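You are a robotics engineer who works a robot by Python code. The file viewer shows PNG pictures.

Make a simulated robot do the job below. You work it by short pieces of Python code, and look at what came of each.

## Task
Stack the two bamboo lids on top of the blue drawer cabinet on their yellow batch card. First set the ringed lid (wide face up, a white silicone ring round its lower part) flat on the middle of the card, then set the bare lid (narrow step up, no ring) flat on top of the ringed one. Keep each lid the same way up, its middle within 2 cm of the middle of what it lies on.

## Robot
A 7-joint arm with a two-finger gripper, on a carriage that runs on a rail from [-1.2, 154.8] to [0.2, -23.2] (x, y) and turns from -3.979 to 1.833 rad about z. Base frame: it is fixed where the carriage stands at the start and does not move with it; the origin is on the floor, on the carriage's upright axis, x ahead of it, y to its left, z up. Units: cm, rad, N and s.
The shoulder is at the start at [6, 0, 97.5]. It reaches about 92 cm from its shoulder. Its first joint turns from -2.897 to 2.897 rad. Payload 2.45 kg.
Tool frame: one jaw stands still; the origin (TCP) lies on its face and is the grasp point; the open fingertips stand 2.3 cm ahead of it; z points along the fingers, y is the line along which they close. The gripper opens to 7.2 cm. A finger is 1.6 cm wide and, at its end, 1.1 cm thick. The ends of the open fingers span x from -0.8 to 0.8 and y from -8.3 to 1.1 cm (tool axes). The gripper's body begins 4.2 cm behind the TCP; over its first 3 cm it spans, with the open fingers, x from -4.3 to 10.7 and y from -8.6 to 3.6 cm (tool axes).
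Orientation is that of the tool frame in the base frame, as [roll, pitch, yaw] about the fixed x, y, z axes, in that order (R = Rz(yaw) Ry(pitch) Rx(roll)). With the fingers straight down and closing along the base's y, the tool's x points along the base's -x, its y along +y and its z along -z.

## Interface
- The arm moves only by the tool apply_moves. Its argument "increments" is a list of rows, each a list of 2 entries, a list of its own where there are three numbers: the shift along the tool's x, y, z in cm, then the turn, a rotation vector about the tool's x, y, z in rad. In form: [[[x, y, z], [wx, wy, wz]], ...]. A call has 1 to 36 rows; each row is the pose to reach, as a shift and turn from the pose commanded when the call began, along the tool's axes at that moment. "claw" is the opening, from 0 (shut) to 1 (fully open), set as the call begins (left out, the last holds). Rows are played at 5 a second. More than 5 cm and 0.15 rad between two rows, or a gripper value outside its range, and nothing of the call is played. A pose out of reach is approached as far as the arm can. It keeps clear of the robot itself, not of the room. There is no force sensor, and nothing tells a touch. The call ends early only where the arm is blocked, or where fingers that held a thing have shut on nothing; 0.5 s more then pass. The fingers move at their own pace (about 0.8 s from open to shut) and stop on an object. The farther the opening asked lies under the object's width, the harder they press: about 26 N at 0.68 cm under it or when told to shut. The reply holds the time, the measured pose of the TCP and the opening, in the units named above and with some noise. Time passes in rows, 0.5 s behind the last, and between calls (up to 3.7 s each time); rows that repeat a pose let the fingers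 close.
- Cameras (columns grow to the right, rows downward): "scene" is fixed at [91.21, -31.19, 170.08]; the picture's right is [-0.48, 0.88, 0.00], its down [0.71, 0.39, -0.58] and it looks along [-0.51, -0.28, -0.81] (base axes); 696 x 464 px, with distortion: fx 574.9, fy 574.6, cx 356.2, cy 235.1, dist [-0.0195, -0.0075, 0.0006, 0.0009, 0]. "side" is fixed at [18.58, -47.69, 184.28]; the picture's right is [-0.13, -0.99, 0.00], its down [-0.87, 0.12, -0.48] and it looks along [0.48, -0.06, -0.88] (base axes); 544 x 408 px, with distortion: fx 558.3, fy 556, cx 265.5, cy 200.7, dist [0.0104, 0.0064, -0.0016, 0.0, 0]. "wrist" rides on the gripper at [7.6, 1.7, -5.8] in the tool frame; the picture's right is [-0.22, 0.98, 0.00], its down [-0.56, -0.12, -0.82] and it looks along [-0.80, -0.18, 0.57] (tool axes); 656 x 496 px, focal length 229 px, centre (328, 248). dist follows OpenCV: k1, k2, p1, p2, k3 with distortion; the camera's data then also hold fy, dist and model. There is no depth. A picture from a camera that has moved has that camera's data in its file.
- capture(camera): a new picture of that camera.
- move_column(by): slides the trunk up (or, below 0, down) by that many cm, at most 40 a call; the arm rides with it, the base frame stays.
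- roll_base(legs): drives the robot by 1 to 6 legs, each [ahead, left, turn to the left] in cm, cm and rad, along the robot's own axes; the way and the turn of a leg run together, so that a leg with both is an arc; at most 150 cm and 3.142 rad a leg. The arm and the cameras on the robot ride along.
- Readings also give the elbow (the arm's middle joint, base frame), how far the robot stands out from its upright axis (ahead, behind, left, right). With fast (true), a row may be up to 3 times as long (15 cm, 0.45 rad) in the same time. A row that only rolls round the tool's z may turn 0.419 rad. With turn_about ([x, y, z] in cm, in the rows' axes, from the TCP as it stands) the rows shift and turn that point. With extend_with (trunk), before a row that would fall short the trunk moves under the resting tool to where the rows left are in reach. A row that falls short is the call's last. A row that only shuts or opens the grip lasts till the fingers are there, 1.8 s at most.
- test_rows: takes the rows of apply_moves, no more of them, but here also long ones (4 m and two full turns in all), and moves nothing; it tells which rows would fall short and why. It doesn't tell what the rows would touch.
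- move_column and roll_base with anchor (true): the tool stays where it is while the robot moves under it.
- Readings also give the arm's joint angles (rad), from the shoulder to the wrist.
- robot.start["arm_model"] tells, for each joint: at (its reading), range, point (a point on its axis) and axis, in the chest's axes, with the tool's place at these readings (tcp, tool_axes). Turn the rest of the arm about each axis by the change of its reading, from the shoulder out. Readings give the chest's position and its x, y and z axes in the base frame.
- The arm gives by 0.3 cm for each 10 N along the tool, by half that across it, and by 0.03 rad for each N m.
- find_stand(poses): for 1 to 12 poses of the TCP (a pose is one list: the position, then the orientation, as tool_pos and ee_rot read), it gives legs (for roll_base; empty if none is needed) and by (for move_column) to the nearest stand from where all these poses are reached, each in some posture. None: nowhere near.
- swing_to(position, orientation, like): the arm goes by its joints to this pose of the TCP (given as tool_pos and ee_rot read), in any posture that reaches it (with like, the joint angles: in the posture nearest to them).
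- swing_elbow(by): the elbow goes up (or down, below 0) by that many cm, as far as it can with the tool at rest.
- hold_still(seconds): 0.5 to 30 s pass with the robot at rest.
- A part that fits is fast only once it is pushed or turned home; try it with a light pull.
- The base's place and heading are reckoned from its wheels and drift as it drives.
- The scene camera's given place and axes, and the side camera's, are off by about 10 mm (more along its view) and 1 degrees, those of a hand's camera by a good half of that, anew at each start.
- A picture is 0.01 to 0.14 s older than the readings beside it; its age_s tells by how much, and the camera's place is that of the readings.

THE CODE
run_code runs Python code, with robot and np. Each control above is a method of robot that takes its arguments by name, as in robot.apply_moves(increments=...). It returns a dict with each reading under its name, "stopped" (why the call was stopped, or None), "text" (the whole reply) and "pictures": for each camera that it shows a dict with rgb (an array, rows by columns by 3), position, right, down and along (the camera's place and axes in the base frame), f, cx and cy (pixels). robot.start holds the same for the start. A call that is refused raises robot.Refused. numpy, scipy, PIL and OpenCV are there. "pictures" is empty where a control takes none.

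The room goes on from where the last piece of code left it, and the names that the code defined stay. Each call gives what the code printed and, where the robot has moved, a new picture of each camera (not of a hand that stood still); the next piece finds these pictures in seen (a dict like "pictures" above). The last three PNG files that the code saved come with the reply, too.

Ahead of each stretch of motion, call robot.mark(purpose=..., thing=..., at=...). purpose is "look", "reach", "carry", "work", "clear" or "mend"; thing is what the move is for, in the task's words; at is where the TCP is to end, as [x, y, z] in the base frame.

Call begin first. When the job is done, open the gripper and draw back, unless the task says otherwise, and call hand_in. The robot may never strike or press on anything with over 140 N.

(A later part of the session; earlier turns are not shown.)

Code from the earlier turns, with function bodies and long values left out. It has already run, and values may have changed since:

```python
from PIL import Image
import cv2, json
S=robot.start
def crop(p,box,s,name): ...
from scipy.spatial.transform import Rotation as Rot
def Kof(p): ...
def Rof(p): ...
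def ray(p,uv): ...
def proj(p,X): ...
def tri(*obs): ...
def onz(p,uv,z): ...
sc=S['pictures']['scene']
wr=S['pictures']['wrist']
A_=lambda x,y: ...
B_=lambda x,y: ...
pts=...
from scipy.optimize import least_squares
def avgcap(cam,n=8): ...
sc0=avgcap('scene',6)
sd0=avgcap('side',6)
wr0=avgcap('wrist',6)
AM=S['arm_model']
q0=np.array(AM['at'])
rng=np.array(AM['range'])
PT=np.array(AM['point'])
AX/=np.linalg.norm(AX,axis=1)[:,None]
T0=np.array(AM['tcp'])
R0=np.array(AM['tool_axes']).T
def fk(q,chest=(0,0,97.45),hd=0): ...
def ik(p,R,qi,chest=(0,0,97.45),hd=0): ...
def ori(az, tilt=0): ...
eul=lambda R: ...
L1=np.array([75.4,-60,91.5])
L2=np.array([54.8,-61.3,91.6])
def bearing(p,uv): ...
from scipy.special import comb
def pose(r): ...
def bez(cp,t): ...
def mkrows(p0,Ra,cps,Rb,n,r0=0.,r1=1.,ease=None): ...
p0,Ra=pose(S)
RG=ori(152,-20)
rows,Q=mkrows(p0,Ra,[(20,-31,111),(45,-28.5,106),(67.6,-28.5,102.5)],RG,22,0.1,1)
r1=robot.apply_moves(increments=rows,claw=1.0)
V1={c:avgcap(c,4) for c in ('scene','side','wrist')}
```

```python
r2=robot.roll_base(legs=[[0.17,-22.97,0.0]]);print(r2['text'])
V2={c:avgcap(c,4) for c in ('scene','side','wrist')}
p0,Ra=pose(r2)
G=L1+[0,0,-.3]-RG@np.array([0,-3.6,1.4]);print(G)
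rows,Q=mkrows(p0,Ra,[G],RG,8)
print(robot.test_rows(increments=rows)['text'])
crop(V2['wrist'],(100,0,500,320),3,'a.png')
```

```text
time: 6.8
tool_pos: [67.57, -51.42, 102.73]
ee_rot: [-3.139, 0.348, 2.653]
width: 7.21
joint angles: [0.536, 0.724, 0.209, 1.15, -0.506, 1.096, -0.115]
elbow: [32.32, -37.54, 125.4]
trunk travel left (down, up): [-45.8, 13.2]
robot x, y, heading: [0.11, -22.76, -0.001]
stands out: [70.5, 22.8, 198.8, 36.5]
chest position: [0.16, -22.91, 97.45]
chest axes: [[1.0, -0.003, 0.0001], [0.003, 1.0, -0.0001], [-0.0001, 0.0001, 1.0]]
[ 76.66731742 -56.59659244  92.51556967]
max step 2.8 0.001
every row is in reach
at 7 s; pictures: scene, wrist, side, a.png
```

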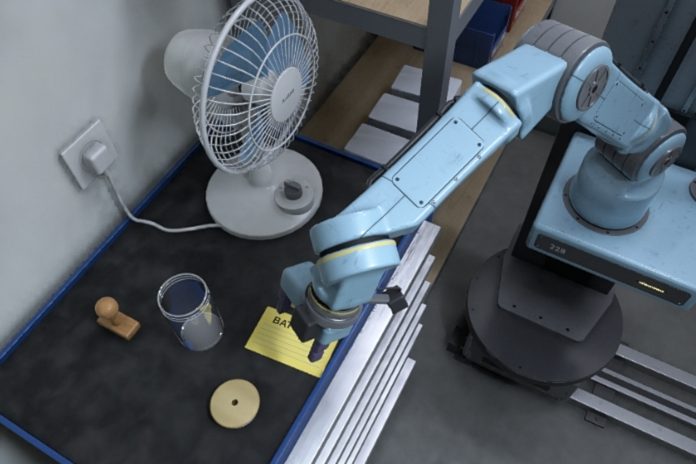

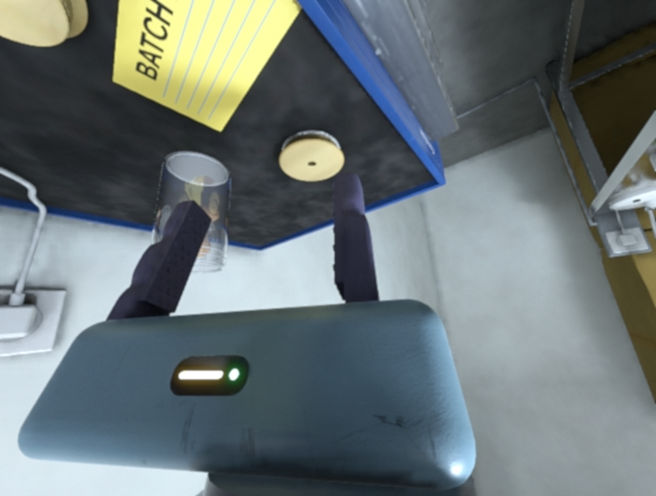

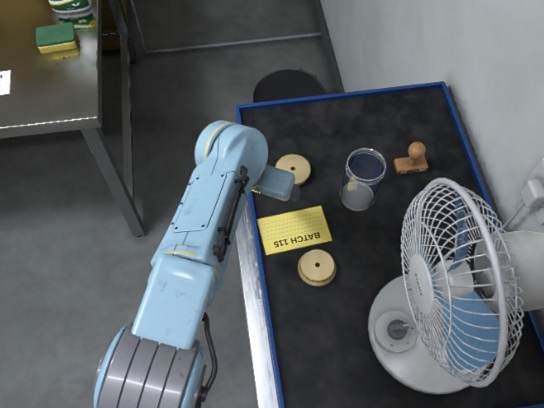

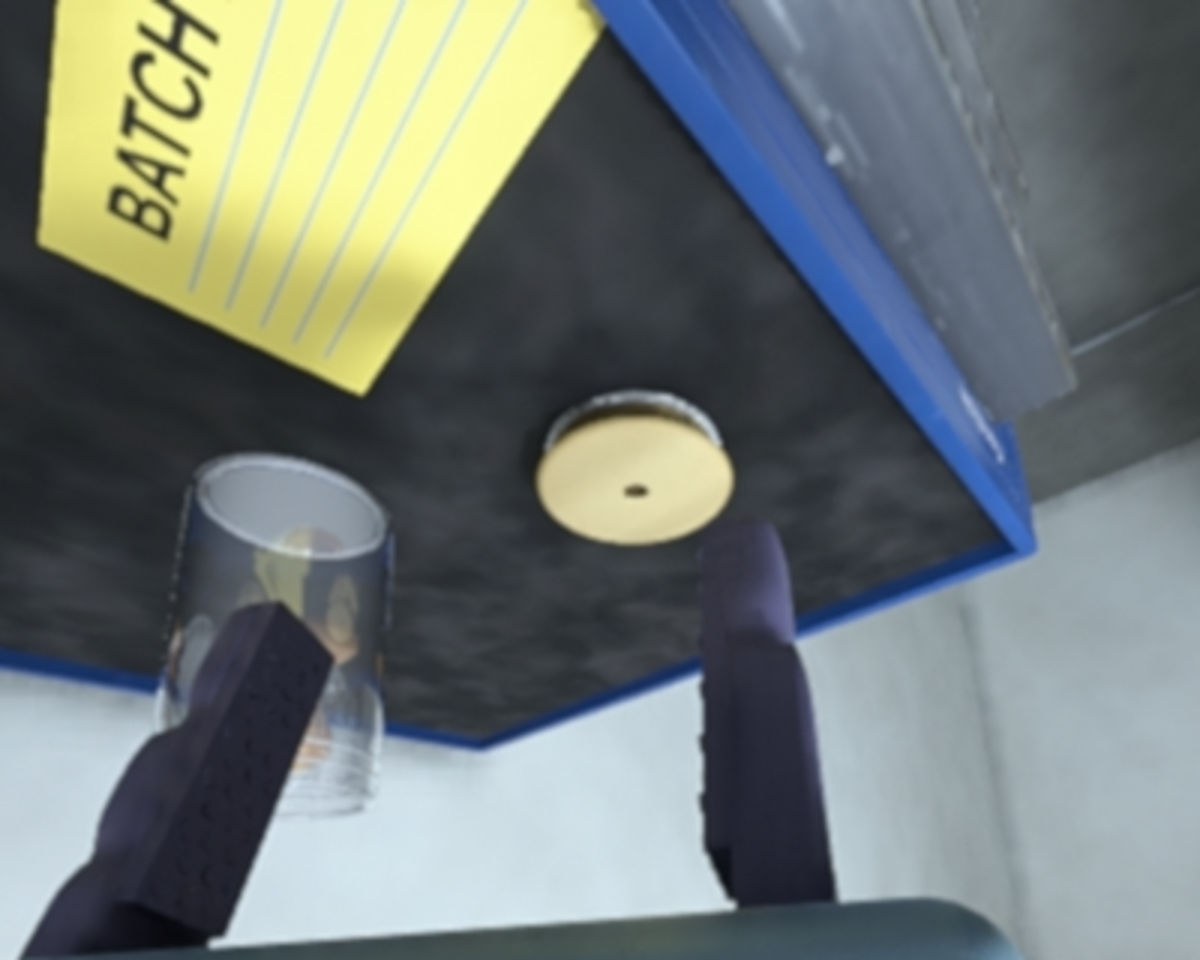

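```python
from PIL import ImageDraw
def mount(p,r):
    t,R=pose(r);return R.T@(p['position']-t),Rof(p)@R
for p,r in ((wr,S),(V1['wrist'],r1),(V2['wrist'],r2)):
    a,b=mount(p,r);print(a.round(3),b.round(4).tolist())
for i in range(3):
    p=robot.capture(camera='wrist')['pictures']['wrist'];print(p['position'],p['along'])
print(r1['pictures'].keys())
if 'wrist' in r1['pictures']: print(mount(r1['pictures']['wrist'],r1))
def over(p,box,s,name,lines=(),gam=1.0):
    a=(255*(p['rgb']/255.)**gam).astype(np.uint8)
    im=Image.fromarray(a).crop(box);im=im.resize((im.width*s,im.height*s),Image.BICUBIC);d=ImageDraw.Draw(im)
    for L in lines:
        uv=(proj(p,L)+.5-np.array(box[:2]))*s
        d.line([tuple(x) for x in uv],fill=(255,0,0),width=1)
    im.save(name);return im
t,R=pose(r2)
FL=[np.array([[.8,y,-2],[.8,y,2.3],[-.8,y,2.3],[-.8,y,-2]]) for y in (0,-7.2)]
over(V2['wrist'],(100,150,400,330),5,'a.png',[f@R.T+t for f in FL],.55)
over(V1['wrist'],(0,120,340,300),4,'b.png')
over(V2['scene'],(255,255,365,375),9,'c.png',[f@R.T+t for f in FL],.6)
```

```text
[ 7.69   1.698 -5.624] [[-0.2178, 0.9761, 0.0006], [-0.5586, -0.124, -0.8202], [-0.8004, -0.1789, 0.5721]]
[ 7.39   1.578 -5.639] [[-0.2154, 0.9766, -0.0003], [-0.5597, -0.1238, -0.8195], [-0.8003, -0.1764, 0.5732]]
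[ 7.511  1.566 -5.505] [[-0.2171, 0.9761, -0.0022], [-0.5592, -0.1262, -0.8193], [-0.8001, -0.1767, 0.5733]]
[ 60.42 -45.83 105.34] [ 0.753  -0.6021 -0.2656]
[ 60.42 -45.83 105.34] [ 0.753  -0.6021 -0.2656]
[ 60.42 -45.83 105.34] [ 0.753  -0.6021 -0.2656]
dict_keys([])
at 7 s; pictures: a.png, b.png, c.png
```

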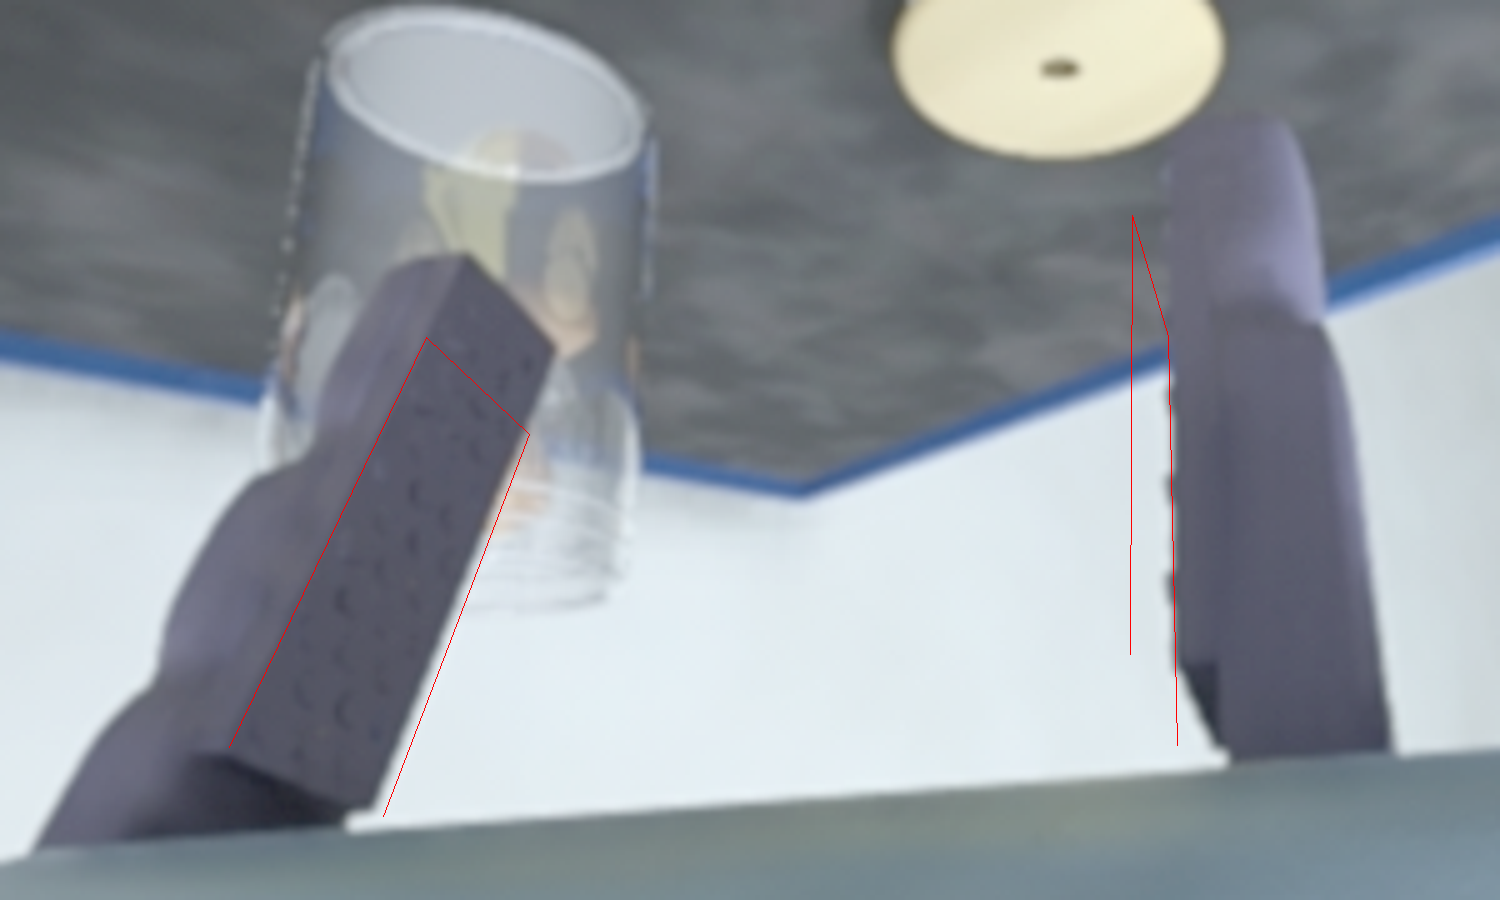

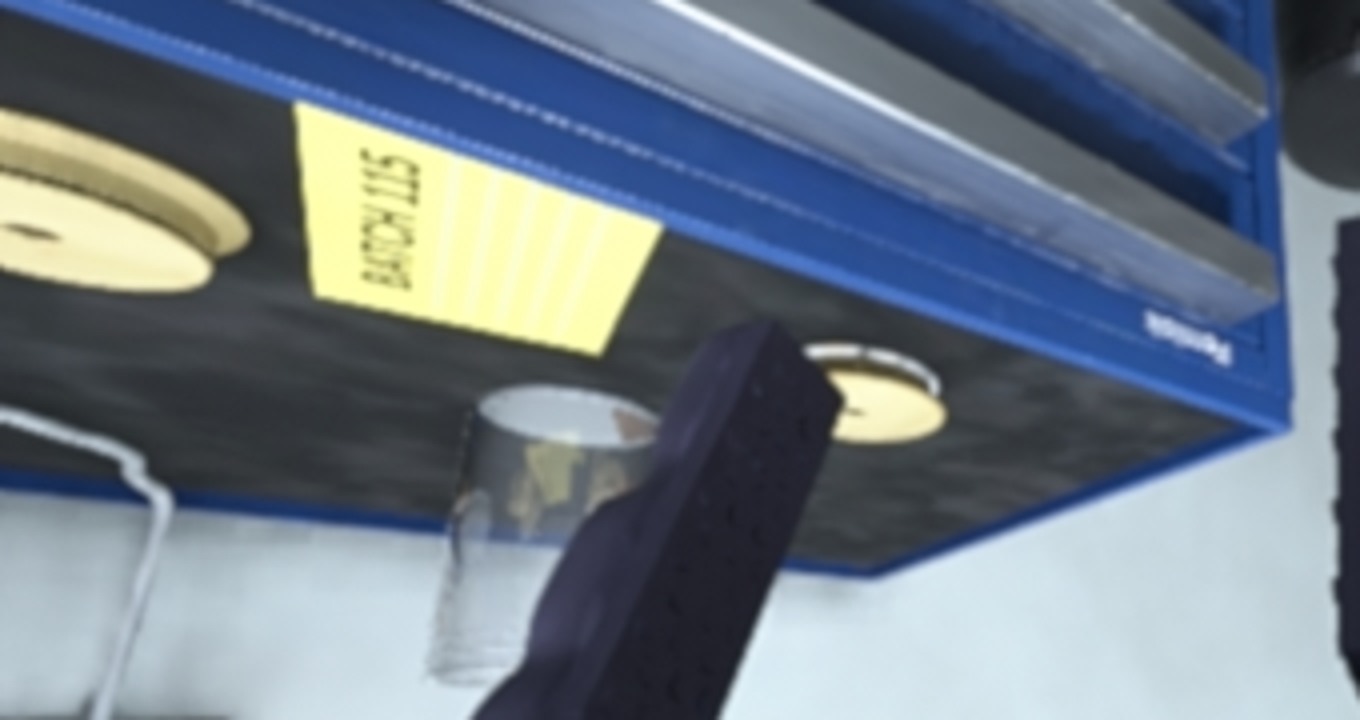

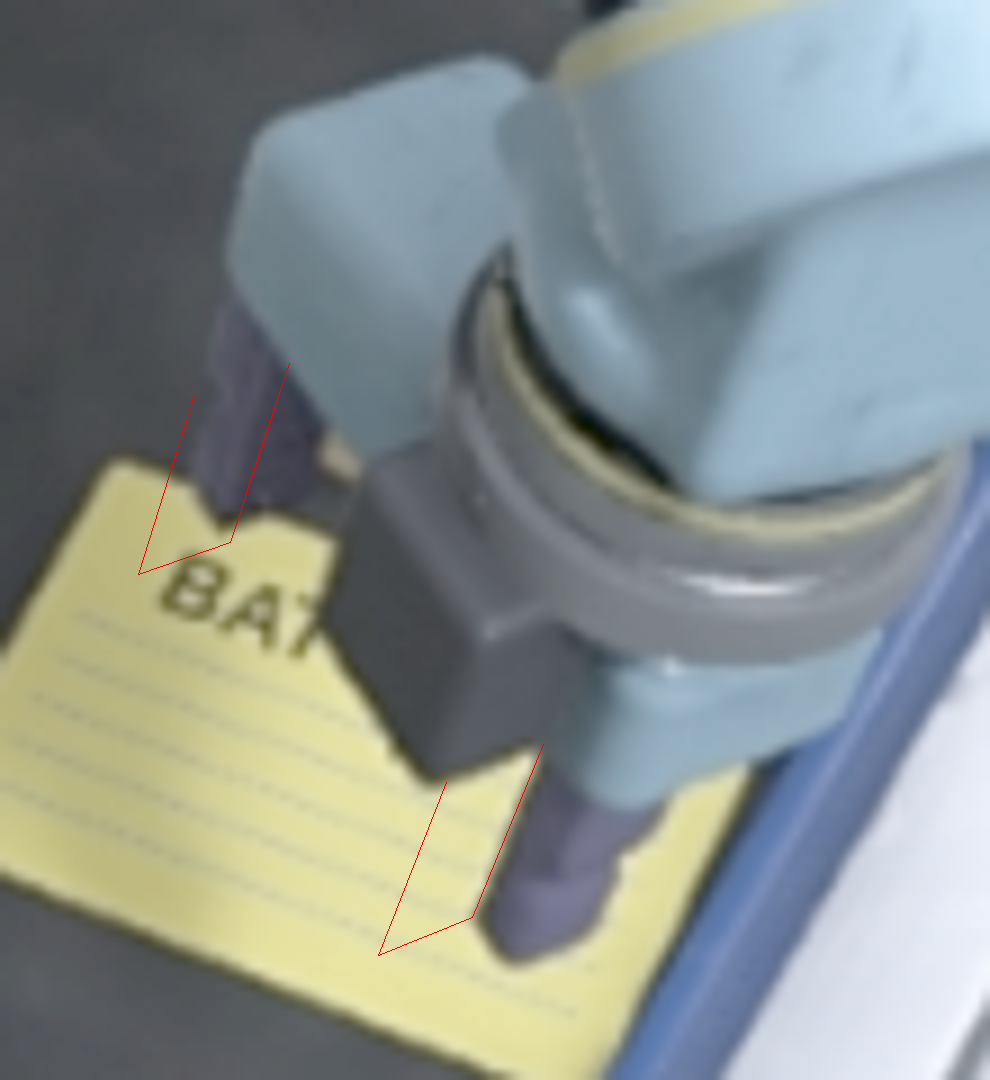

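```python
def sheet(items,name,h=12,s=12,cols=4,gam=.7):
    W=(2*h+1)*s;rowsn=(len(items)+cols-1)//cols;out=Image.new('RGB',(cols*(W+4),rowsn*(W+4)))
    for i,(lab,p,uv) in enumerate(items):
        g=(np.arange(W)+.5)/s-(h+.5);X,Y=np.meshgrid(g+uv[0],g+uv[1])
        a=cv2.remap(p['rgb'],X.astype(np.float32),Y.astype(np.float32),cv2.INTER_CUBIC)
        im=Image.fromarray((255*(a/255.)**gam).astype(np.uint8));d=ImageDraw.Draw(im);c=W/2
        d.line([c-8,c,c+8,c],fill='red');d.line([c,c-8,c,c+8],fill='red');d.text((3,3),lab,fill='red')
        out.paste(im,((i%cols)*(W+4),(i//cols)*(W+4)))
    out.save(name)
Z=lambda x,y,s,ox,oy:(ox+x/s-.5,oy+y/s-.5)
IM={'sc':sc0,'sd':sd0,'w0':wr0,'w1':V1['wrist'],'w2':V2['wrist']}
OBS=[]
for k in ('ring','bare','c1','c2','c4','stamp'):
    OBS+=[(k,'sc',pts[k][0]),(k,'sd',pts[k][1])]
OBS+=[('c3','sd',pts['c3'][1]),
('ring','w2',Z(636,491,3,100,0)),('c1','w2',Z(37,243,3,100,0)),('c4','w2',Z(364,397,3,100,0)),
('ring','w1',Z(853,411,4,0,120)),('bare','w1',Z(32,233,4,0,120)),('c1','w1',Z(313,296,4,0,120)),('c4','w1',Z(602,358,4,0,120)),
('kf','w2',Z(1036,551,3,100,0)),('kf','w1',Z(1292,430,4,0,120)),('kf','sd',(235.5,105)),
('kb','w2',Z(483,750,3,100,0)),('kb','w1',Z(872,578,4,0,120)),('kb','sd',(444,81.5)),
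('kn','sc',(435,187)),('kn','w0',(294.5,206)),('c4','w0',(299.5,300)),('bare','w0',(295,285.5))]
sheet([(k+' '+c,IM[c],uv) for k,c,uv in OBS],'a.png',h=9,s=11,cols=7)
FO=[('sc0 m',sc0,(509,45)),('sc0 f',sc0,(557,60)),('sc1 m',V1['scene'],(437,389)),('sc1 f',V1['scene'],(481,447)),('sc2 m',V2['scene'],Z(222,525,9,255,255)),('sc2 f',V2['scene'],Z(480,915,9,255,255)),('sd1 m',V1['side'],(160,213)),('sd2 m',V2['side'],(296,197)),
('w f',V1['wrist'],(333.5,174)),('w f0',wr0,(333.5,174)),('w m',V1['wrist'],Z(465,253,5,100,150)),('w mb',V2['wrist'],Z(230,753,5,100,150))]
sheet(FO,'b.png',h=14,s=11,cols=4,gam=.6)
```

```text
at 7 s; pictures: a.png, b.png
```

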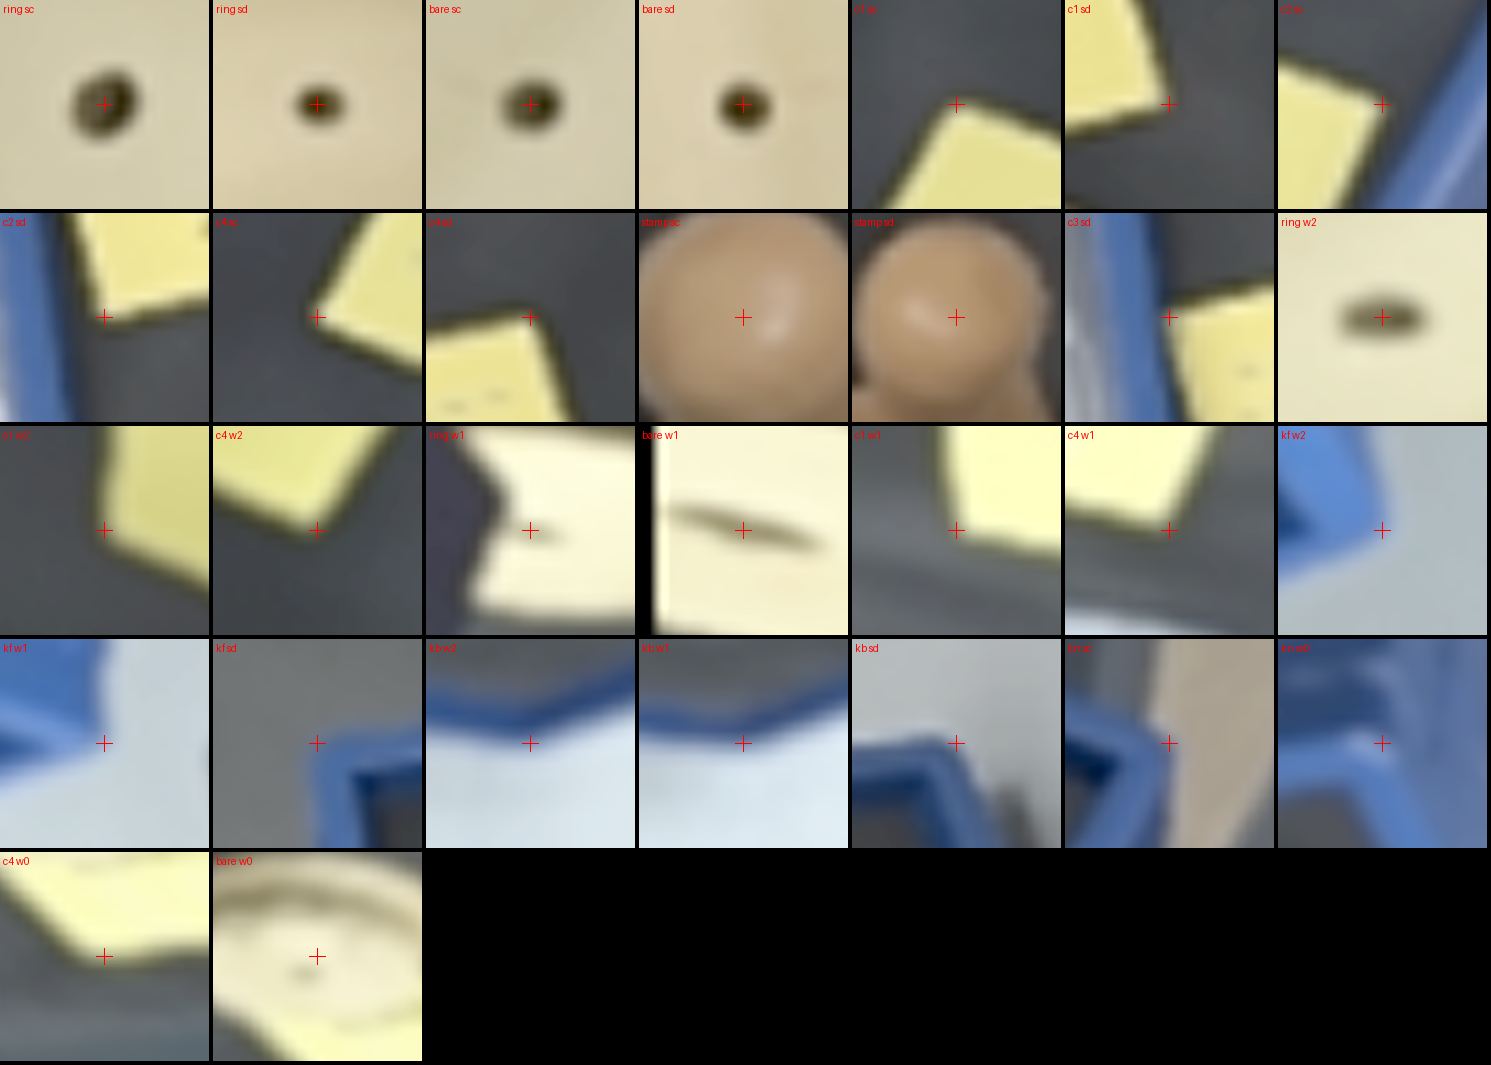

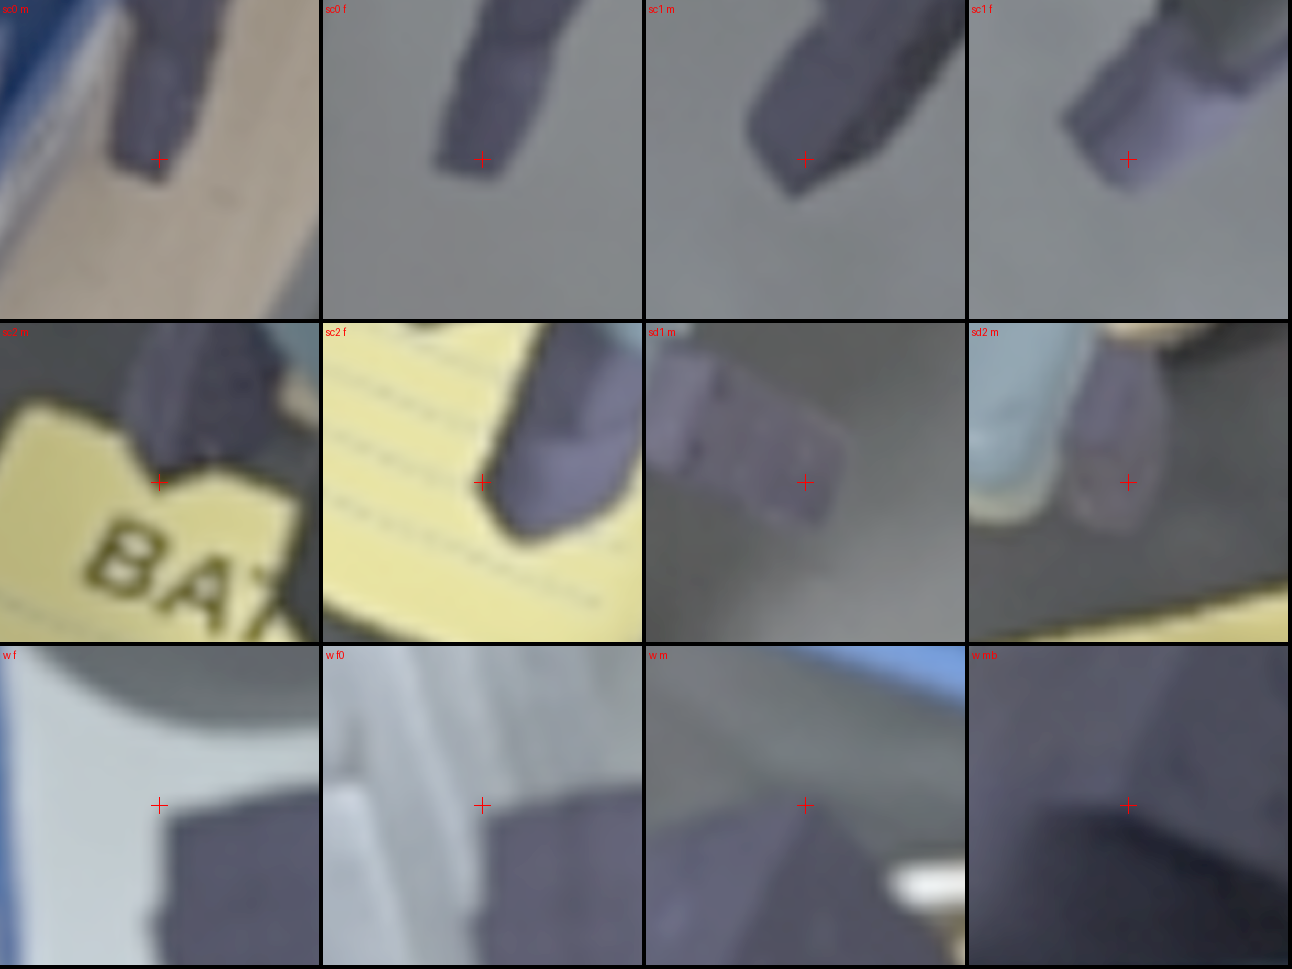

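```python
OBS=[o for o in OBS if o[0]!='stamp' and (o[0],o[1]) not in (('c4','w0'),('bare','w0'),('kn','w0'))]
OBS+=[('c4','w0',(297.7,300.4)),('bare','w0',(293.9,287.1)),('kn','w0',(294.7,206.6))]
M0=np.array([7.6,1.7,-5.8]);al=-M0/np.linalg.norm(M0)
al=np.array([-.8002,-.1775,.573]);al/=np.linalg.norm(al);rt=np.array([al[1],-al[0],0]);rt/=np.linalg.norm(rt);MR=np.array([rt,np.cross(al,rt),al]);print(MR.round(3))
# views: reading, wrist picture
VW={'0':(S,wr0),'1':(r1,V1['wrist']),'2':(r2,V2['wrist'])}
def toolpose(k):
    r,p=VW[k];t,R=pose(r);R2=Rot.from_matrix(Rof(p).T@MR).as_matrix();t2=p['position']-R2@M0
    return (t+t2)/2,Rot.from_matrix((R+R2)/2).as_matrix()
# finger points seen by the fixed cameras: (camera, view, tool point, pixel)
FOB=[('sc','0',(-.8,-7.2,2.3),(509.3,47.4)),('sc','0',(-.8,0,2.3),(552.3,61)),
('sc','1',(-.8,-7.2,2.3),(435.8,392.9)),('sc','1',(.8,-7.2,2.3),(444,388.6)),('sc','1',(-.8,0,2.3),(474.8,443.5)),
('sc','2',(-.8,-7.2,2.3),(279.3,313.5)),('sc','2',(-.8,0,2.3),(307.2,356.4)),
('sd','1',(.8,-7.2,2.3),(161.3,217.3)),('sd','1',(-.8,-7.2,2.3),(164,209.3))]
WF=[((.8,-7.2,2.3),Z(465,253,5,100,150)),((-.8,-7.2,2.3),Z(557,350,5,100,150)),((.8,0,2.3),(333.9,174.8))]
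WB=[((.8,-7.2),Z(230,753,5,100,150)),((-.8,-7.2),Z(375,808,5,100,150)),((.8,0),Z(1178,660,5,100,150))]
def adj(p,d):
    q=dict(p);Rm=Rof(p)@Rot.from_rotvec(d[3:6]).as_matrix();q['position']=p['position']+d[:3];q['right'],q['down'],q['along']=Rm;return q
WC0={'position':M0,'right':MR[0],'down':MR[1],'along':MR[2],'f':229.4,'cx':327.5,'cy':247.5}
def wcam(wc,t,R,rgb=None):
    q=dict(wc);q['position']=t+R@wc['position'];q['right'],q['down'],q['along']=Rof(wc)@R.T;q['rgb']=rgb;return q
P0={'ring':L1,'bare':L2,'c1':[59.8,-65.1,89.8],'c2':[58.5,-52.5,89.8],'c3':[66,-51.8,89.8],'c4':[67.4,-64.3,89.8],'kf':[93,-51,90.5],'kb':[93,-96,90.5],'kn':[25,-51,90.5]}
def bundle(extra=None,ne=0,e0=(),verbose=True):
    names=list(P0);vk=list(VW);TP={k:toolpose(k) for k in vk}
    def unpack(x):
        B={'sc':adj(sc0,x[:6]),'sd':adj(sd0,x[6:12]),'wc':adj(WC0,x[12:18]),'zb':x[18],'T':{},'P':{}};i=19
        for k in vk:
            t,R=TP[k];B['T'][k]=(t+x[i:i+3],Rot.from_rotvec(x[i+3:i+6]).as_matrix()@R);B['w'+k]=wcam(B['wc'],*B['T'][k],VW[k][1]['rgb']);i+=6
        for n in names: B['P'][n]=x[i:i+3];i+=3
        B['e']=x[i:];return B
    def f(x):
        B=unpack(x);P=B['P'];r=[]
        for n,c,uv in OBS: r+=list((proj(B[c],P[n])[0]-uv)/(0.7 if n[0]=='k' else 0.35))
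        for c,k,X,uv in FOB: t,R=B['T'][k];r+=list((proj(B[c],t+R@X)[0]-uv)/(0.6 if c=='sc' else 1.2))
        for X,uv in WF: r+=list((proj(B['wc'],X)[0]-uv)/0.6)
        for X,uv in WB: r+=list((proj(B['wc'],X+(B['zb'],))[0]-uv)/1.0)
        r+=list(x[:3]/1.)+list(x[3:6]/.015)+list(x[6:9]/1.)+list(x[9:12]/.015)+list(x[12:15]/.5)+list(x[15:18]/.009)
        for j,k in enumerate(vk): r+=list(x[19+6*j:22+6*j]/(.25 if k in '01' else .08))+list(x[22+6*j:25+6*j]/.004)
        r+=[(P[n][2]-P['c1'][2])/.02 for n in ('c2','c3','c4')]+[(P[n][2]-P['kf'][2])/.1 for n in ('kb','kn')]+[(P['ring'][2]-P['bare'][2])/.1]
        r+=list((P['c1']+P['c3']-P['c2']-P['c4'])[:2]/.03)
        if extra: r+=list(extra(B))
        return np.array(r)
    x0=np.r_[np.zeros(18),-1.8,np.zeros(6*len(vk)),np.concatenate([P0[n] for n in names]),e0]
    s=least_squares(f,x0,loss='soft_l1',f_scale=2,x_scale='jac');B=unpack(s.x)
    if verbose:
        print('cost',s.cost,'sc',s.x[:6].round(3),'sd',s.x[6:12].round(3),'w',s.x[12:19].round(3))
        n=2*(len(OBS)+len(FOB)+6);print(s.fun[:n].round(1))
        for j,k in enumerate(vk): print(k,s.x[19+6*j:25+6*j].round(3),B['T'][k][0].round(2))
        for n in names: print(n,B['P'][n].round(2))
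        print('card',np.linalg.norm(B['P']['c1']-B['P']['c2']),np.linalg.norm(B['P']['c1']-B['P']['c4']),B['e'])
    return B
B=bundle()
```

```text
[[-0.217  0.976  0.   ]
 [-0.559 -0.124 -0.82 ]
 [-0.8   -0.177  0.573]]
cost 42.07718592187723 sc [ 0.049 -1.366 -0.247 -0.002  0.015  0.006] sd [ 1.706e+00  4.940e-01 -3.600e-02  1.000e-03 -1.000e-02  4.000e-03] w [-0.328 -0.489 -0.353 -0.009  0.006  0.004 -2.933]
[ 0.2 -0.4  1.7  1.6  0.5  1.4  1.   0.4 -0.7 -0.7 -1.8 -1.2  0.5 -0.1
  0.5 -0.  -1.1  0.2 -0.2 -0.1 -0.2 -0.5  0.5 -0.3 -0.1 -0.   0.4  0.2
  1.3  1.  -0.1  0.1 -0.1  0.3 -1.5 -1.6 -0.1  0.   1.  -0.2  0.6  0.6
 -1.2  0.3  0.6  0.6 -0.5 -0.2  0.7  0.6  0.8 -1.2 -0.3  1.1 -0.9  0.2
  0.9  0.  -0.8 -0.5  0.2  0.4  1.6 -0.8 -1.6 -0.7  0.3  1.1 -0.4  0.1
 -3.3  0.1 -2.8 -0.7 -0.2 -1.1  2.   1.2 -1.   0.1 -1.1 -1.5  1.8  1.5
 -0.7  0.1]
0 [ 0.312 -0.199 -0.093 -0.001  0.001  0.002] [  8.06 -41.24 111.34]
1 [-0.057 -0.168 -0.175 -0.001  0.001 -0.001] [ 67.55 -28.7  102.57]
2 [-0.031  0.041  0.029  0.    -0.001 -0.002] [ 67.59 -51.48 102.63]
ring [ 76.31 -60.52  90.71]
bare [ 55.83 -61.64  90.71]
c1 [ 60.86 -65.44  89.16]
c2 [ 59.54 -52.88  89.16]
c3 [ 67.09 -52.15  89.16]
c4 [ 68.41 -64.71  89.17]
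kf [ 93.9  -51.24  89.85]
kb [ 94.3  -96.53  89.81]
kn [ 26.92 -51.69  89.86]
card 12.632480718941142 7.586324039792565 []
at 7 s; pictures: none, as the robot has not moved
```

```python
RG=ori(152,-27);fw=np.array([np.cos(np.radians(-28)),np.sin(np.radians(-28)),0]);up=np.array([0,0,1.])
G=B['P']['ring']-.25*up-RG@np.array([0,-3.6,1.5]);print(G)
p0,Ra=B['T']['2']
pre=G-3.8*fw+0.9*up
rows,Q=mkrows(p0,Ra,[pre-3*fw+3*up,pre],RG,8)
g_row=[(Ra.T@(G-p0)).tolist(),rows[-1][1]]
tt=robot.test_rows(increments=rows+[g_row])['text'];print(tt)
print(ik(G,RG,np.array(r2['joint angles']),r2['chest position']))
if 'every row' in tt:
    robot.mark(purpose='reach',thing='ringed lid',at=G.round(1).tolist())
    r3=robot.apply_moves(increments=rows);print(r3['text'],pre)
    V3={c:avgcap(c,4) for c in ('scene','side','wrist')}
    VW['3']=(r3,V3['wrist']);print(toolpose('3')[0])
    def circ(c,r,z=None):
        a=np.linspace(0,2*np.pi,73);return np.c_[c[0]+r*np.cos(a),c[1]+r*np.sin(a),np.full(73,c[2] if z is None else z)]
    w=wcam(B['wc'],*toolpose('3'),V3['wrist']['rgb'])
    over(w,(130,110,410,320),5,'a.png',[circ(B['P']['ring'],3.5),circ(B['P']['ring'],.4)],.7)
```

```text
[ 77.39778786 -57.01887852  91.79772765]
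max step 2.38 0.023
every row is in reach
(array([ 0.48276408,  1.12974684,  0.14048573,  0.66702728, -0.46183154,
        1.03066032, -0.15625785]), np.float64(0.00021754956092129177))
time: 8.9
tool_pos: [74.02, -55.47, 92.67]
ee_rot: [-3.139, 0.47, 2.658]
width: 7.21
joint angles: [0.517, 0.97, 0.185, 0.991, -0.482, 0.846, -0.035]
elbow: [37.5, -39.76, 117.36]
joints allow a turn about the tool's z of: [3.84, -3.142]
trunk travel left (down, up): [-45.8, 13.2]
robot x, y, heading: [0.08, -23.31, -0.006]
stands out: [76.2, 22.8, 198.8, 40.4]
chest position: [0.22, -22.91, 97.5]
chest axes: [[1.0, -0.003, 0.0001], [0.003, 1.0, -0.0001], [-0.0001, 0.0001, 1.0]] [ 74.04258701 -55.23488658  92.69772765]
[ 74.02583978 -55.48194889  92.64240141]
at 9 s; pictures: scene, wrist, side, a.png
```

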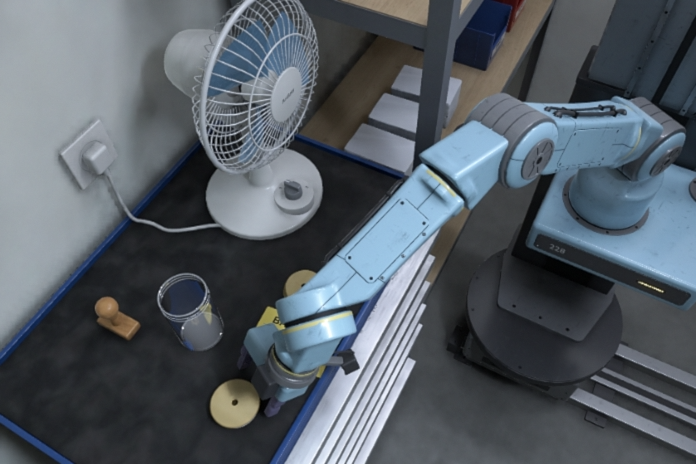

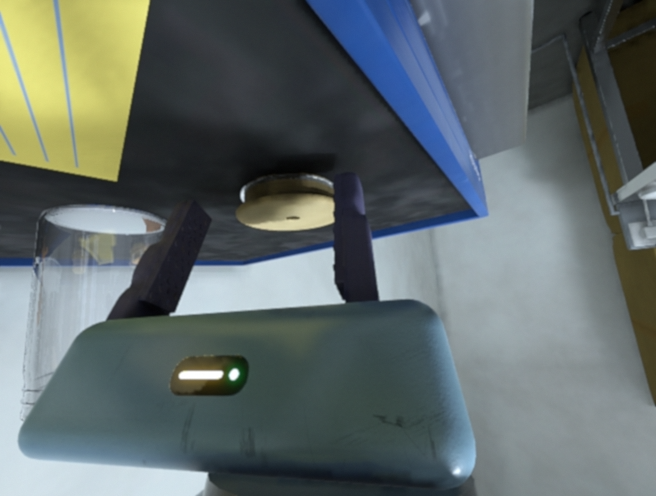

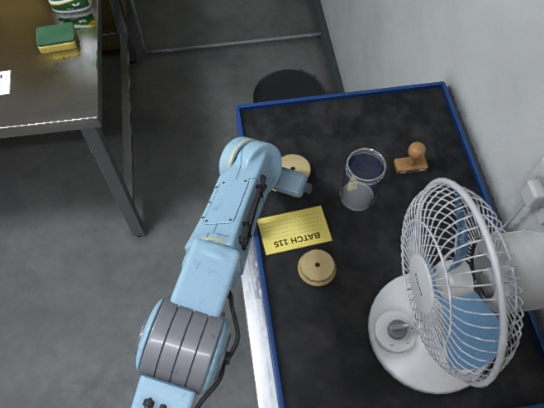

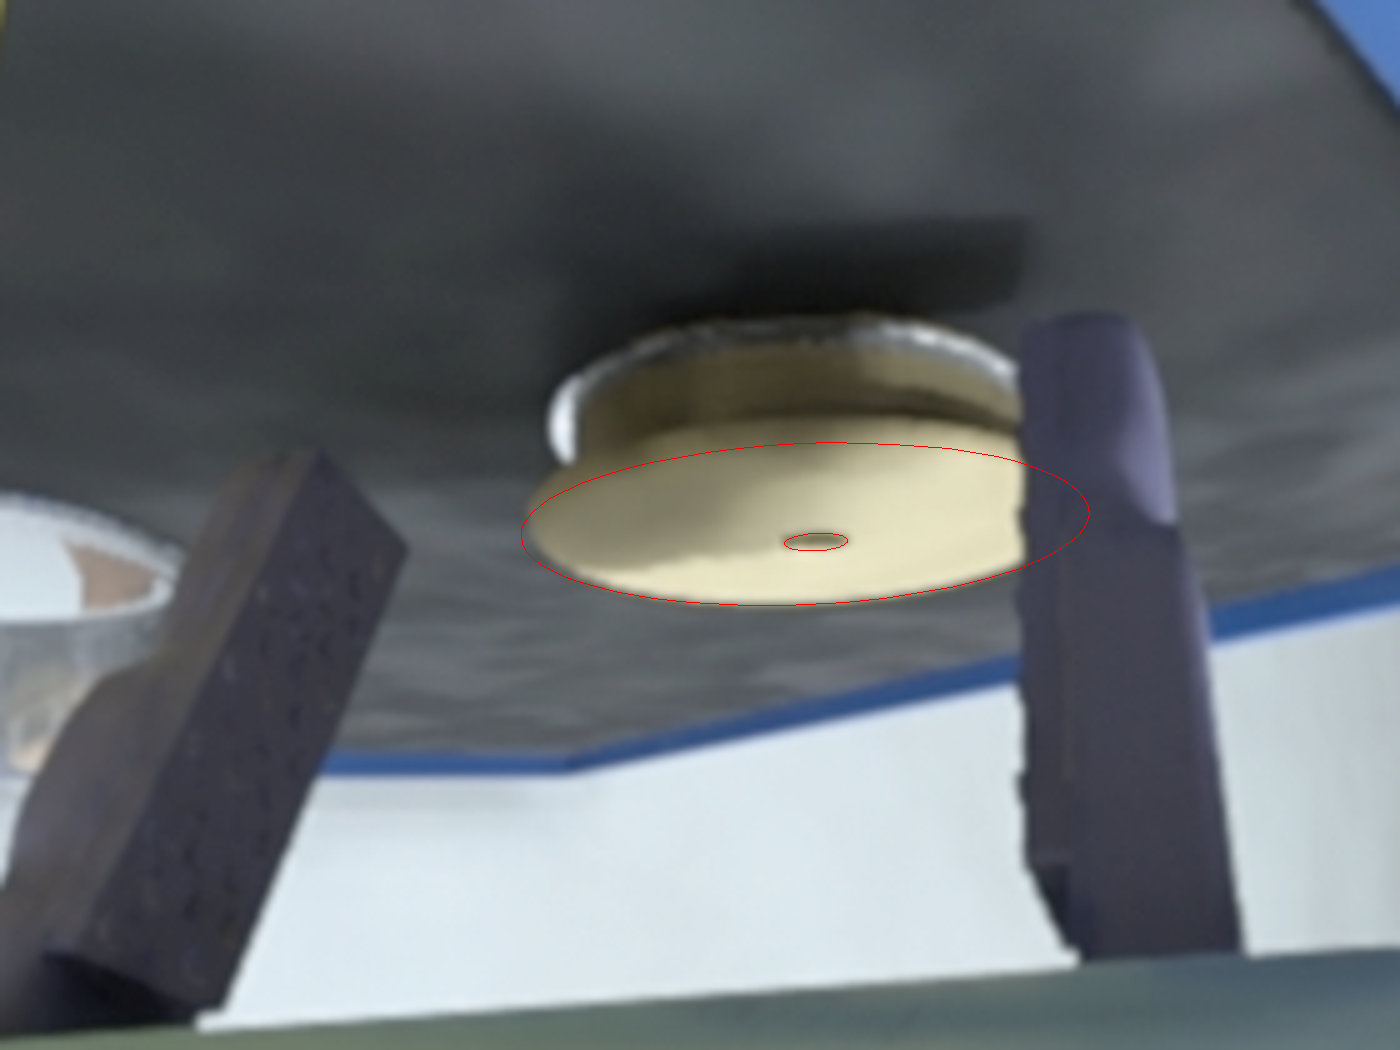

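```python
w=wcam(B['wc'],*toolpose('3'),V3['wrist']['rgb']);t,R=toolpose('3')
it=[(n,w,proj(w,B['P'][n])[0]) for n in ('ring','c4','kf','kb')]+[(str(X),V3['scene'],proj(B['sc'],t+R@X)[0]) for X in ((-.8,-7.2,2.3),(-.8,0,2.3))]
for a in it: print(a[0],a[2].round(2))
sheet(it,'a.png',h=12,s=14,cols=3,gam=.6)
```

```text
ring [292.75 217.97]
c4 [113.95 182.65]
kf [487.59 215.34]
kb [242.17 264.69]
(-0.8, -7.2, 2.3) [238.17 369.53]
(-0.8, 0, 2.3) [262.15 410.88]
at 9 s; pictures: a.png
```

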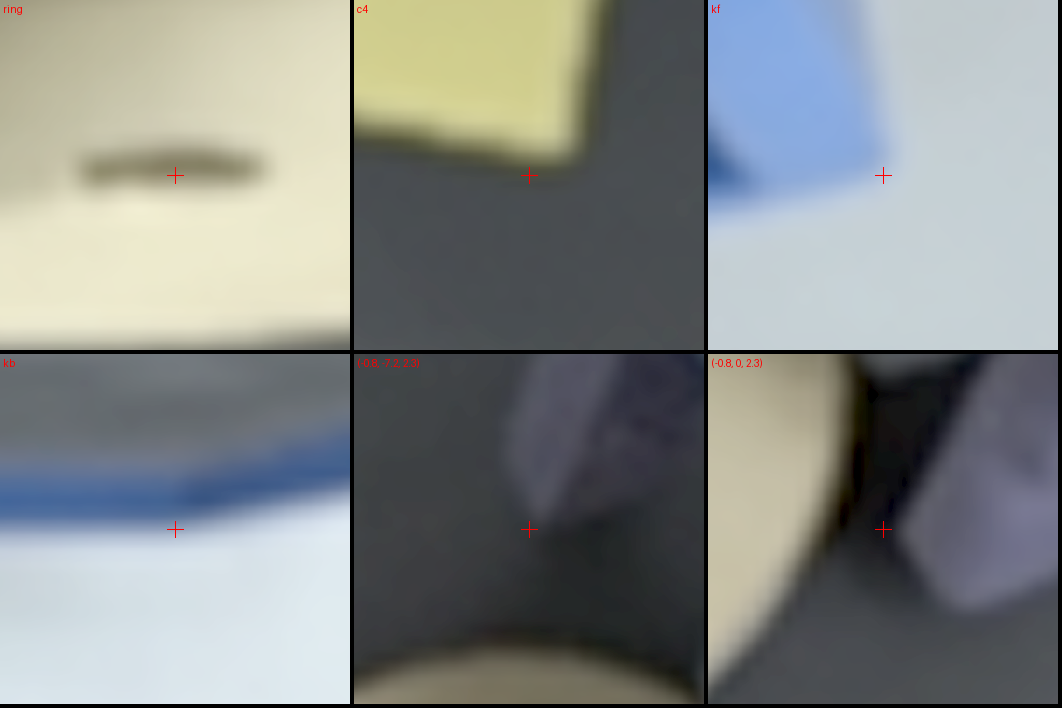

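```python
OBS+=[('ring','w3',(292.5,217.5)),('c4','w3',(117.5,182.0)),('kf','w3',(488.3,215.5)),('kb','w3',(243,264.6))]
FOB=[f for f in FOB if f[0]!='sd']+[('sc','3',(-.8,-7.2,2.3),(239.0,369.5)),('sc','3',(-.8,0,2.3),(263.0,411.4))]
B=bundle()
t,R=B['T']['3'];print('lid in tool',R.T@(B['P']['ring']-t),eul(R))
over(B['w3'],(130,110,410,320),5,'a.png',[circ(B['P']['ring'],3.5),circ(B['P']['ring']-.35*up,3.5),circ(B['P']['ring'],.4),circ(B['P']['ring'],3.05,B['P']['c1'][2])]+[f@R.T+t for f in FL],.7)
over(B['w2'],(260,110,370,200),10,'b.png',[circ(B['P']['ring'],3.5),circ(B['P']['ring']-.35*up,3.5)],.7)
```

```text
cost 34.455854584808506 sc [-0.01  -0.864 -0.173  0.004  0.017  0.004] sd [ 1.022e+00 -3.190e-01 -9.300e-01 -4.000e-03 -1.000e-03  1.000e-03] w [-0.342 -0.477 -0.367 -0.01   0.004  0.003 -2.942]
[ 0.2 -0.4  1.3  0.9  0.6  1.3  0.7  0.8 -0.5 -0.3 -1.3 -1.  -0.3 -0.6
 -0.1  0.4 -1.4  1.   0.2 -0.7 -0.6 -0.9 -0.2 -0.4 -0.  -0.1  0.7  0.3
  0.7  0.9 -0.   0.2  0.   0.  -1.1 -1.8  0.1  0.   0.7 -0.2 -0.   0.5
 -1.   0.1  0.5  0.9 -0.3  0.1  0.8  0.7  1.  -1.2 -0.4  1.1 -1.   0.2
  0.4 -0.  -0.6  0.1 -0.3  0.1  0.3  0.   0.9  0.1 -0.8 -0.7  0.5  0.7
  2.  -0.5 -1.2 -0.5  0.3  1.2 -0.6 -0.1  0.6 -0.4  0.1 -1.4  0.3 -1.1
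  2.4  1.2 -0.9  0.  -1.1 -1.5  1.9  1.6 -0.8  0.1]
0 [ 0.324 -0.23  -0.101 -0.001  0.001  0.002] [  8.07 -41.27 111.33]
1 [ 0.002 -0.104 -0.105  0.     0.    -0.001] [ 67.61 -28.63 102.64]
2 [-0.008  0.013  0.023 -0.    -0.001 -0.001] [ 67.61 -51.51 102.63]
3 [-0.026  0.027  0.005 -0.001  0.002 -0.003] [ 74.   -55.46  92.65]
ring [ 76.37 -60.63  90.63]
bare [ 55.82 -61.79  90.63]
c1 [ 60.87 -65.6   89.04]
c2 [ 59.54 -53.04  89.04]
c3 [ 67.14 -52.31  89.04]
c4 [ 68.49 -64.87  89.05]
kf [ 93.98 -51.27  89.8 ]
kb [ 94.26 -96.46  89.77]
kn [ 26.91 -51.81  89.81]
card 12.63306129117005 7.6474276628518965 []
lid in tool [-3.11356041 -3.4511699   3.85432901] [-3.13601081  0.46876161  2.65636232]
at 9 s; pictures: a.png, b.png
```

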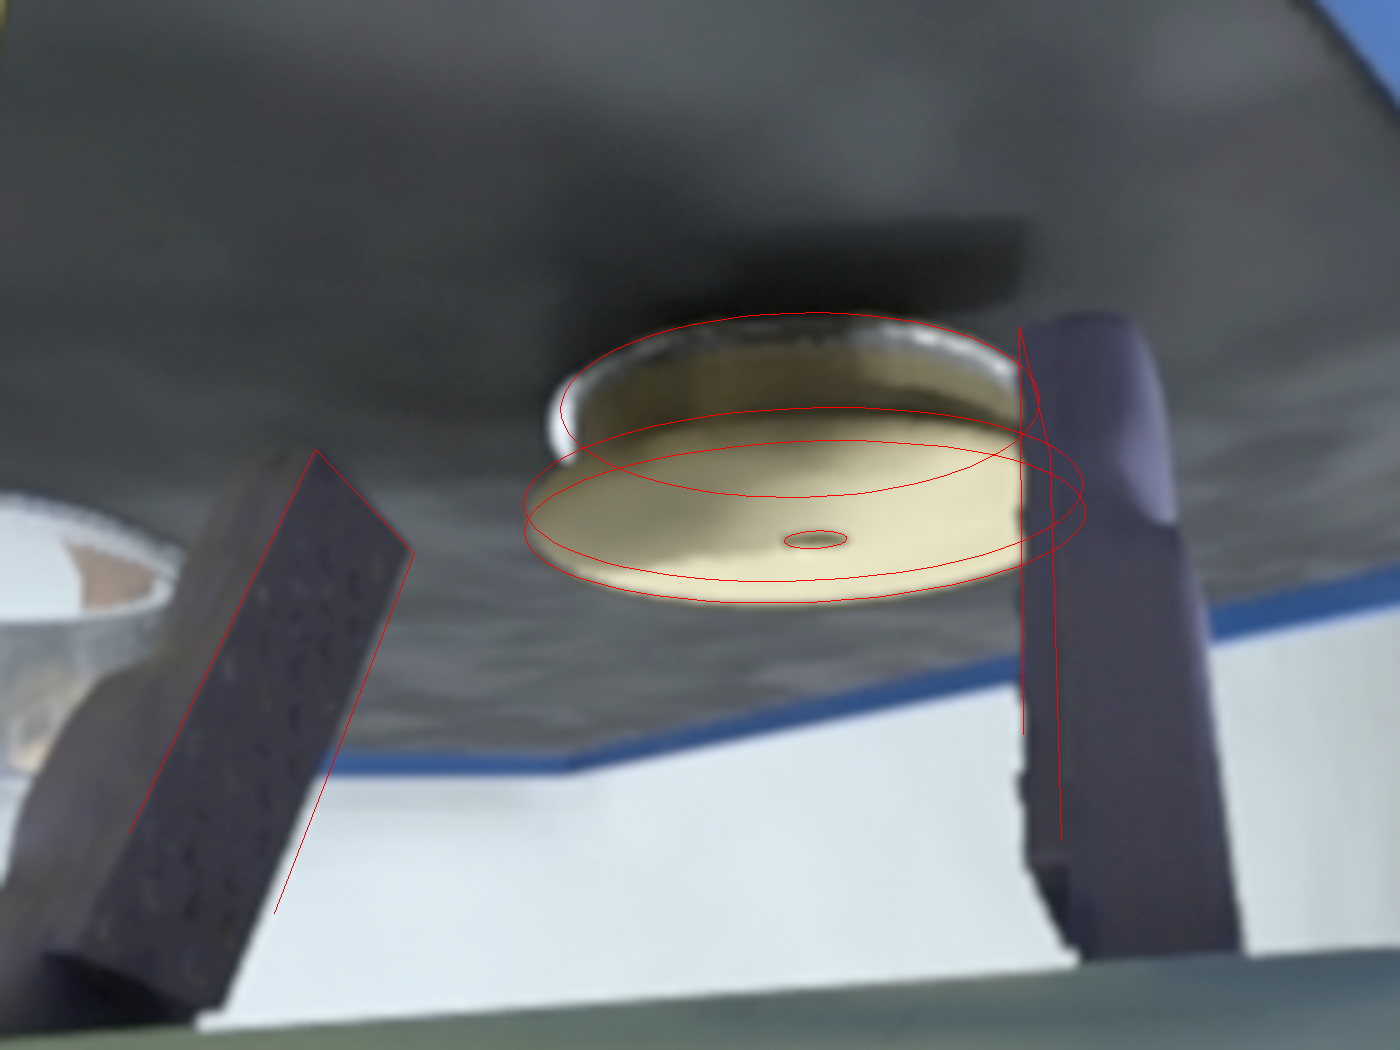

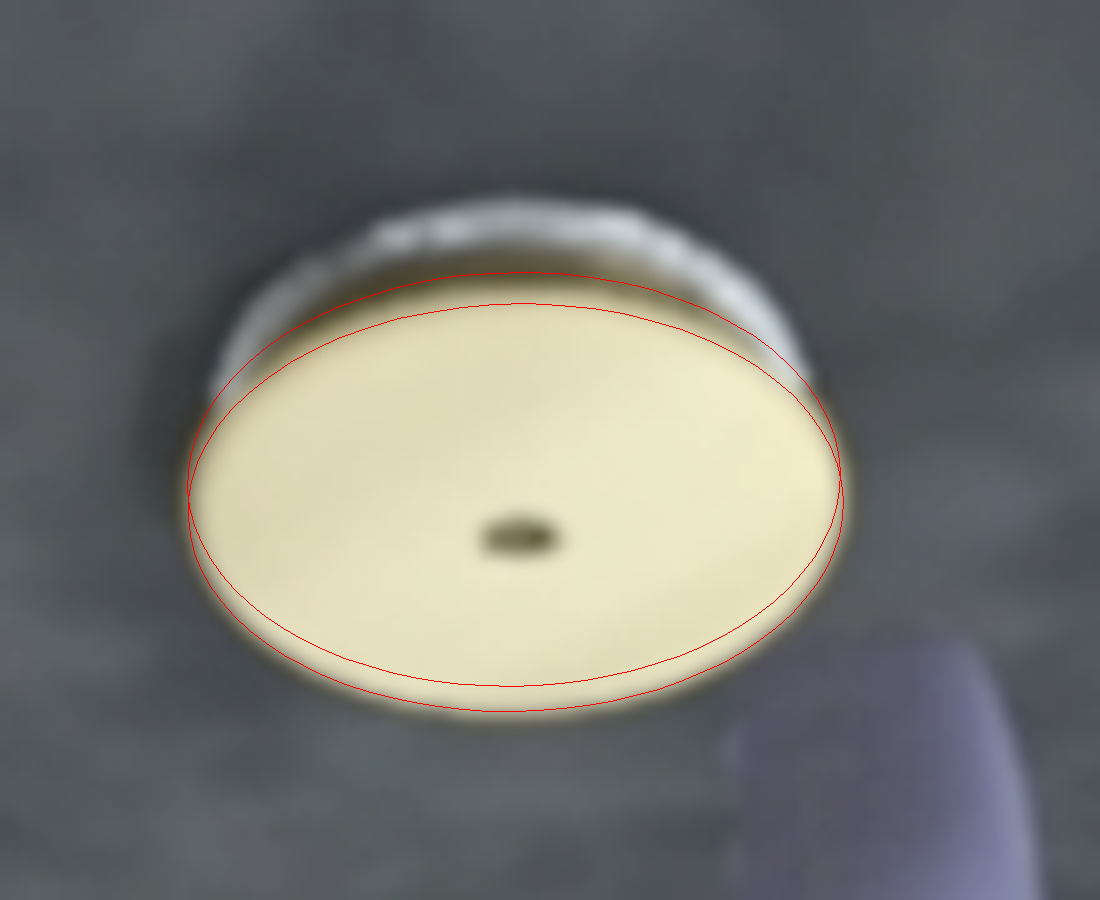

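```python
p0,Ra=B['T']['3']
G=B['P']['ring']-.15*up-Ra@np.array([0,-3.6,1.45]);print(G)
rows,Q=mkrows(p0,Ra,[G-2.8*fw,G-2*fw,G],Ra,6);print(np.round([r[0] for r in rows],2))
robot.mark(purpose='reach',thing='ringed lid',at=G.round(1).tolist())
r4=robot.apply_moves(increments=rows);print(r4['text'])
V4={c:avgcap(c,3) for c in ('scene','side','wrist')}
VW['4']=(r4,V4['wrist']);t,R=toolpose('4');print(t,R.T@(B['P']['ring']-t));T4=(t,R);del VW['4']
w=wcam(B['wc'],t,R,V4['wrist']['rgb'])
over(w,(130,110,410,320),5,'a.png',[circ(B['P']['ring'],3.5),circ(B['P']['ring'],.4)],.7)
over(dict(B['sc'],rgb=V4['scene']['rgb']),(170,340,320,464),7,'b.png',[circ(B['P']['ring'],3.5)],.7)
```

```text
[ 77.48121992 -57.13774298  91.75817871]
max step 1.02 0.0
[[-0.11  0.03  0.25]
 [-0.51  0.09  0.87]
 [-1.26  0.14  1.55]
 [-2.14  0.15  2.07]
 [-2.8   0.15  2.41]
 [-3.05  0.15  2.54]]
time: 10.3
tool_pos: [77.6, -56.94, 92.02]
ee_rot: [-3.139, 0.47, 2.658]
width: 7.21
joint angles: [0.485, 1.141, 0.176, 0.642, -0.51, 1.052, -0.152]
elbow: [40.44, -40.09, 110.96]
joints allow a turn about the tool's z of: [3.491, -2.967]
trunk travel left (down, up): [-45.8, 13.2]
robot x, y, heading: [0.08, -23.31, -0.006]
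stands out: [79.8, 22.8, 198.8, 42.0]
chest position: [0.23, -22.92, 97.5]
chest axes: [[1.0, -0.003, 0.0], [0.003, 1.0, 0.0], [0.0, 0.0, 1.0]]
[ 77.57237118 -57.04115622  91.96138095] [ 0.06332633 -3.73299092  1.46860789]
at 10 s; pictures: scene, wrist, side, a.png, b.png
```

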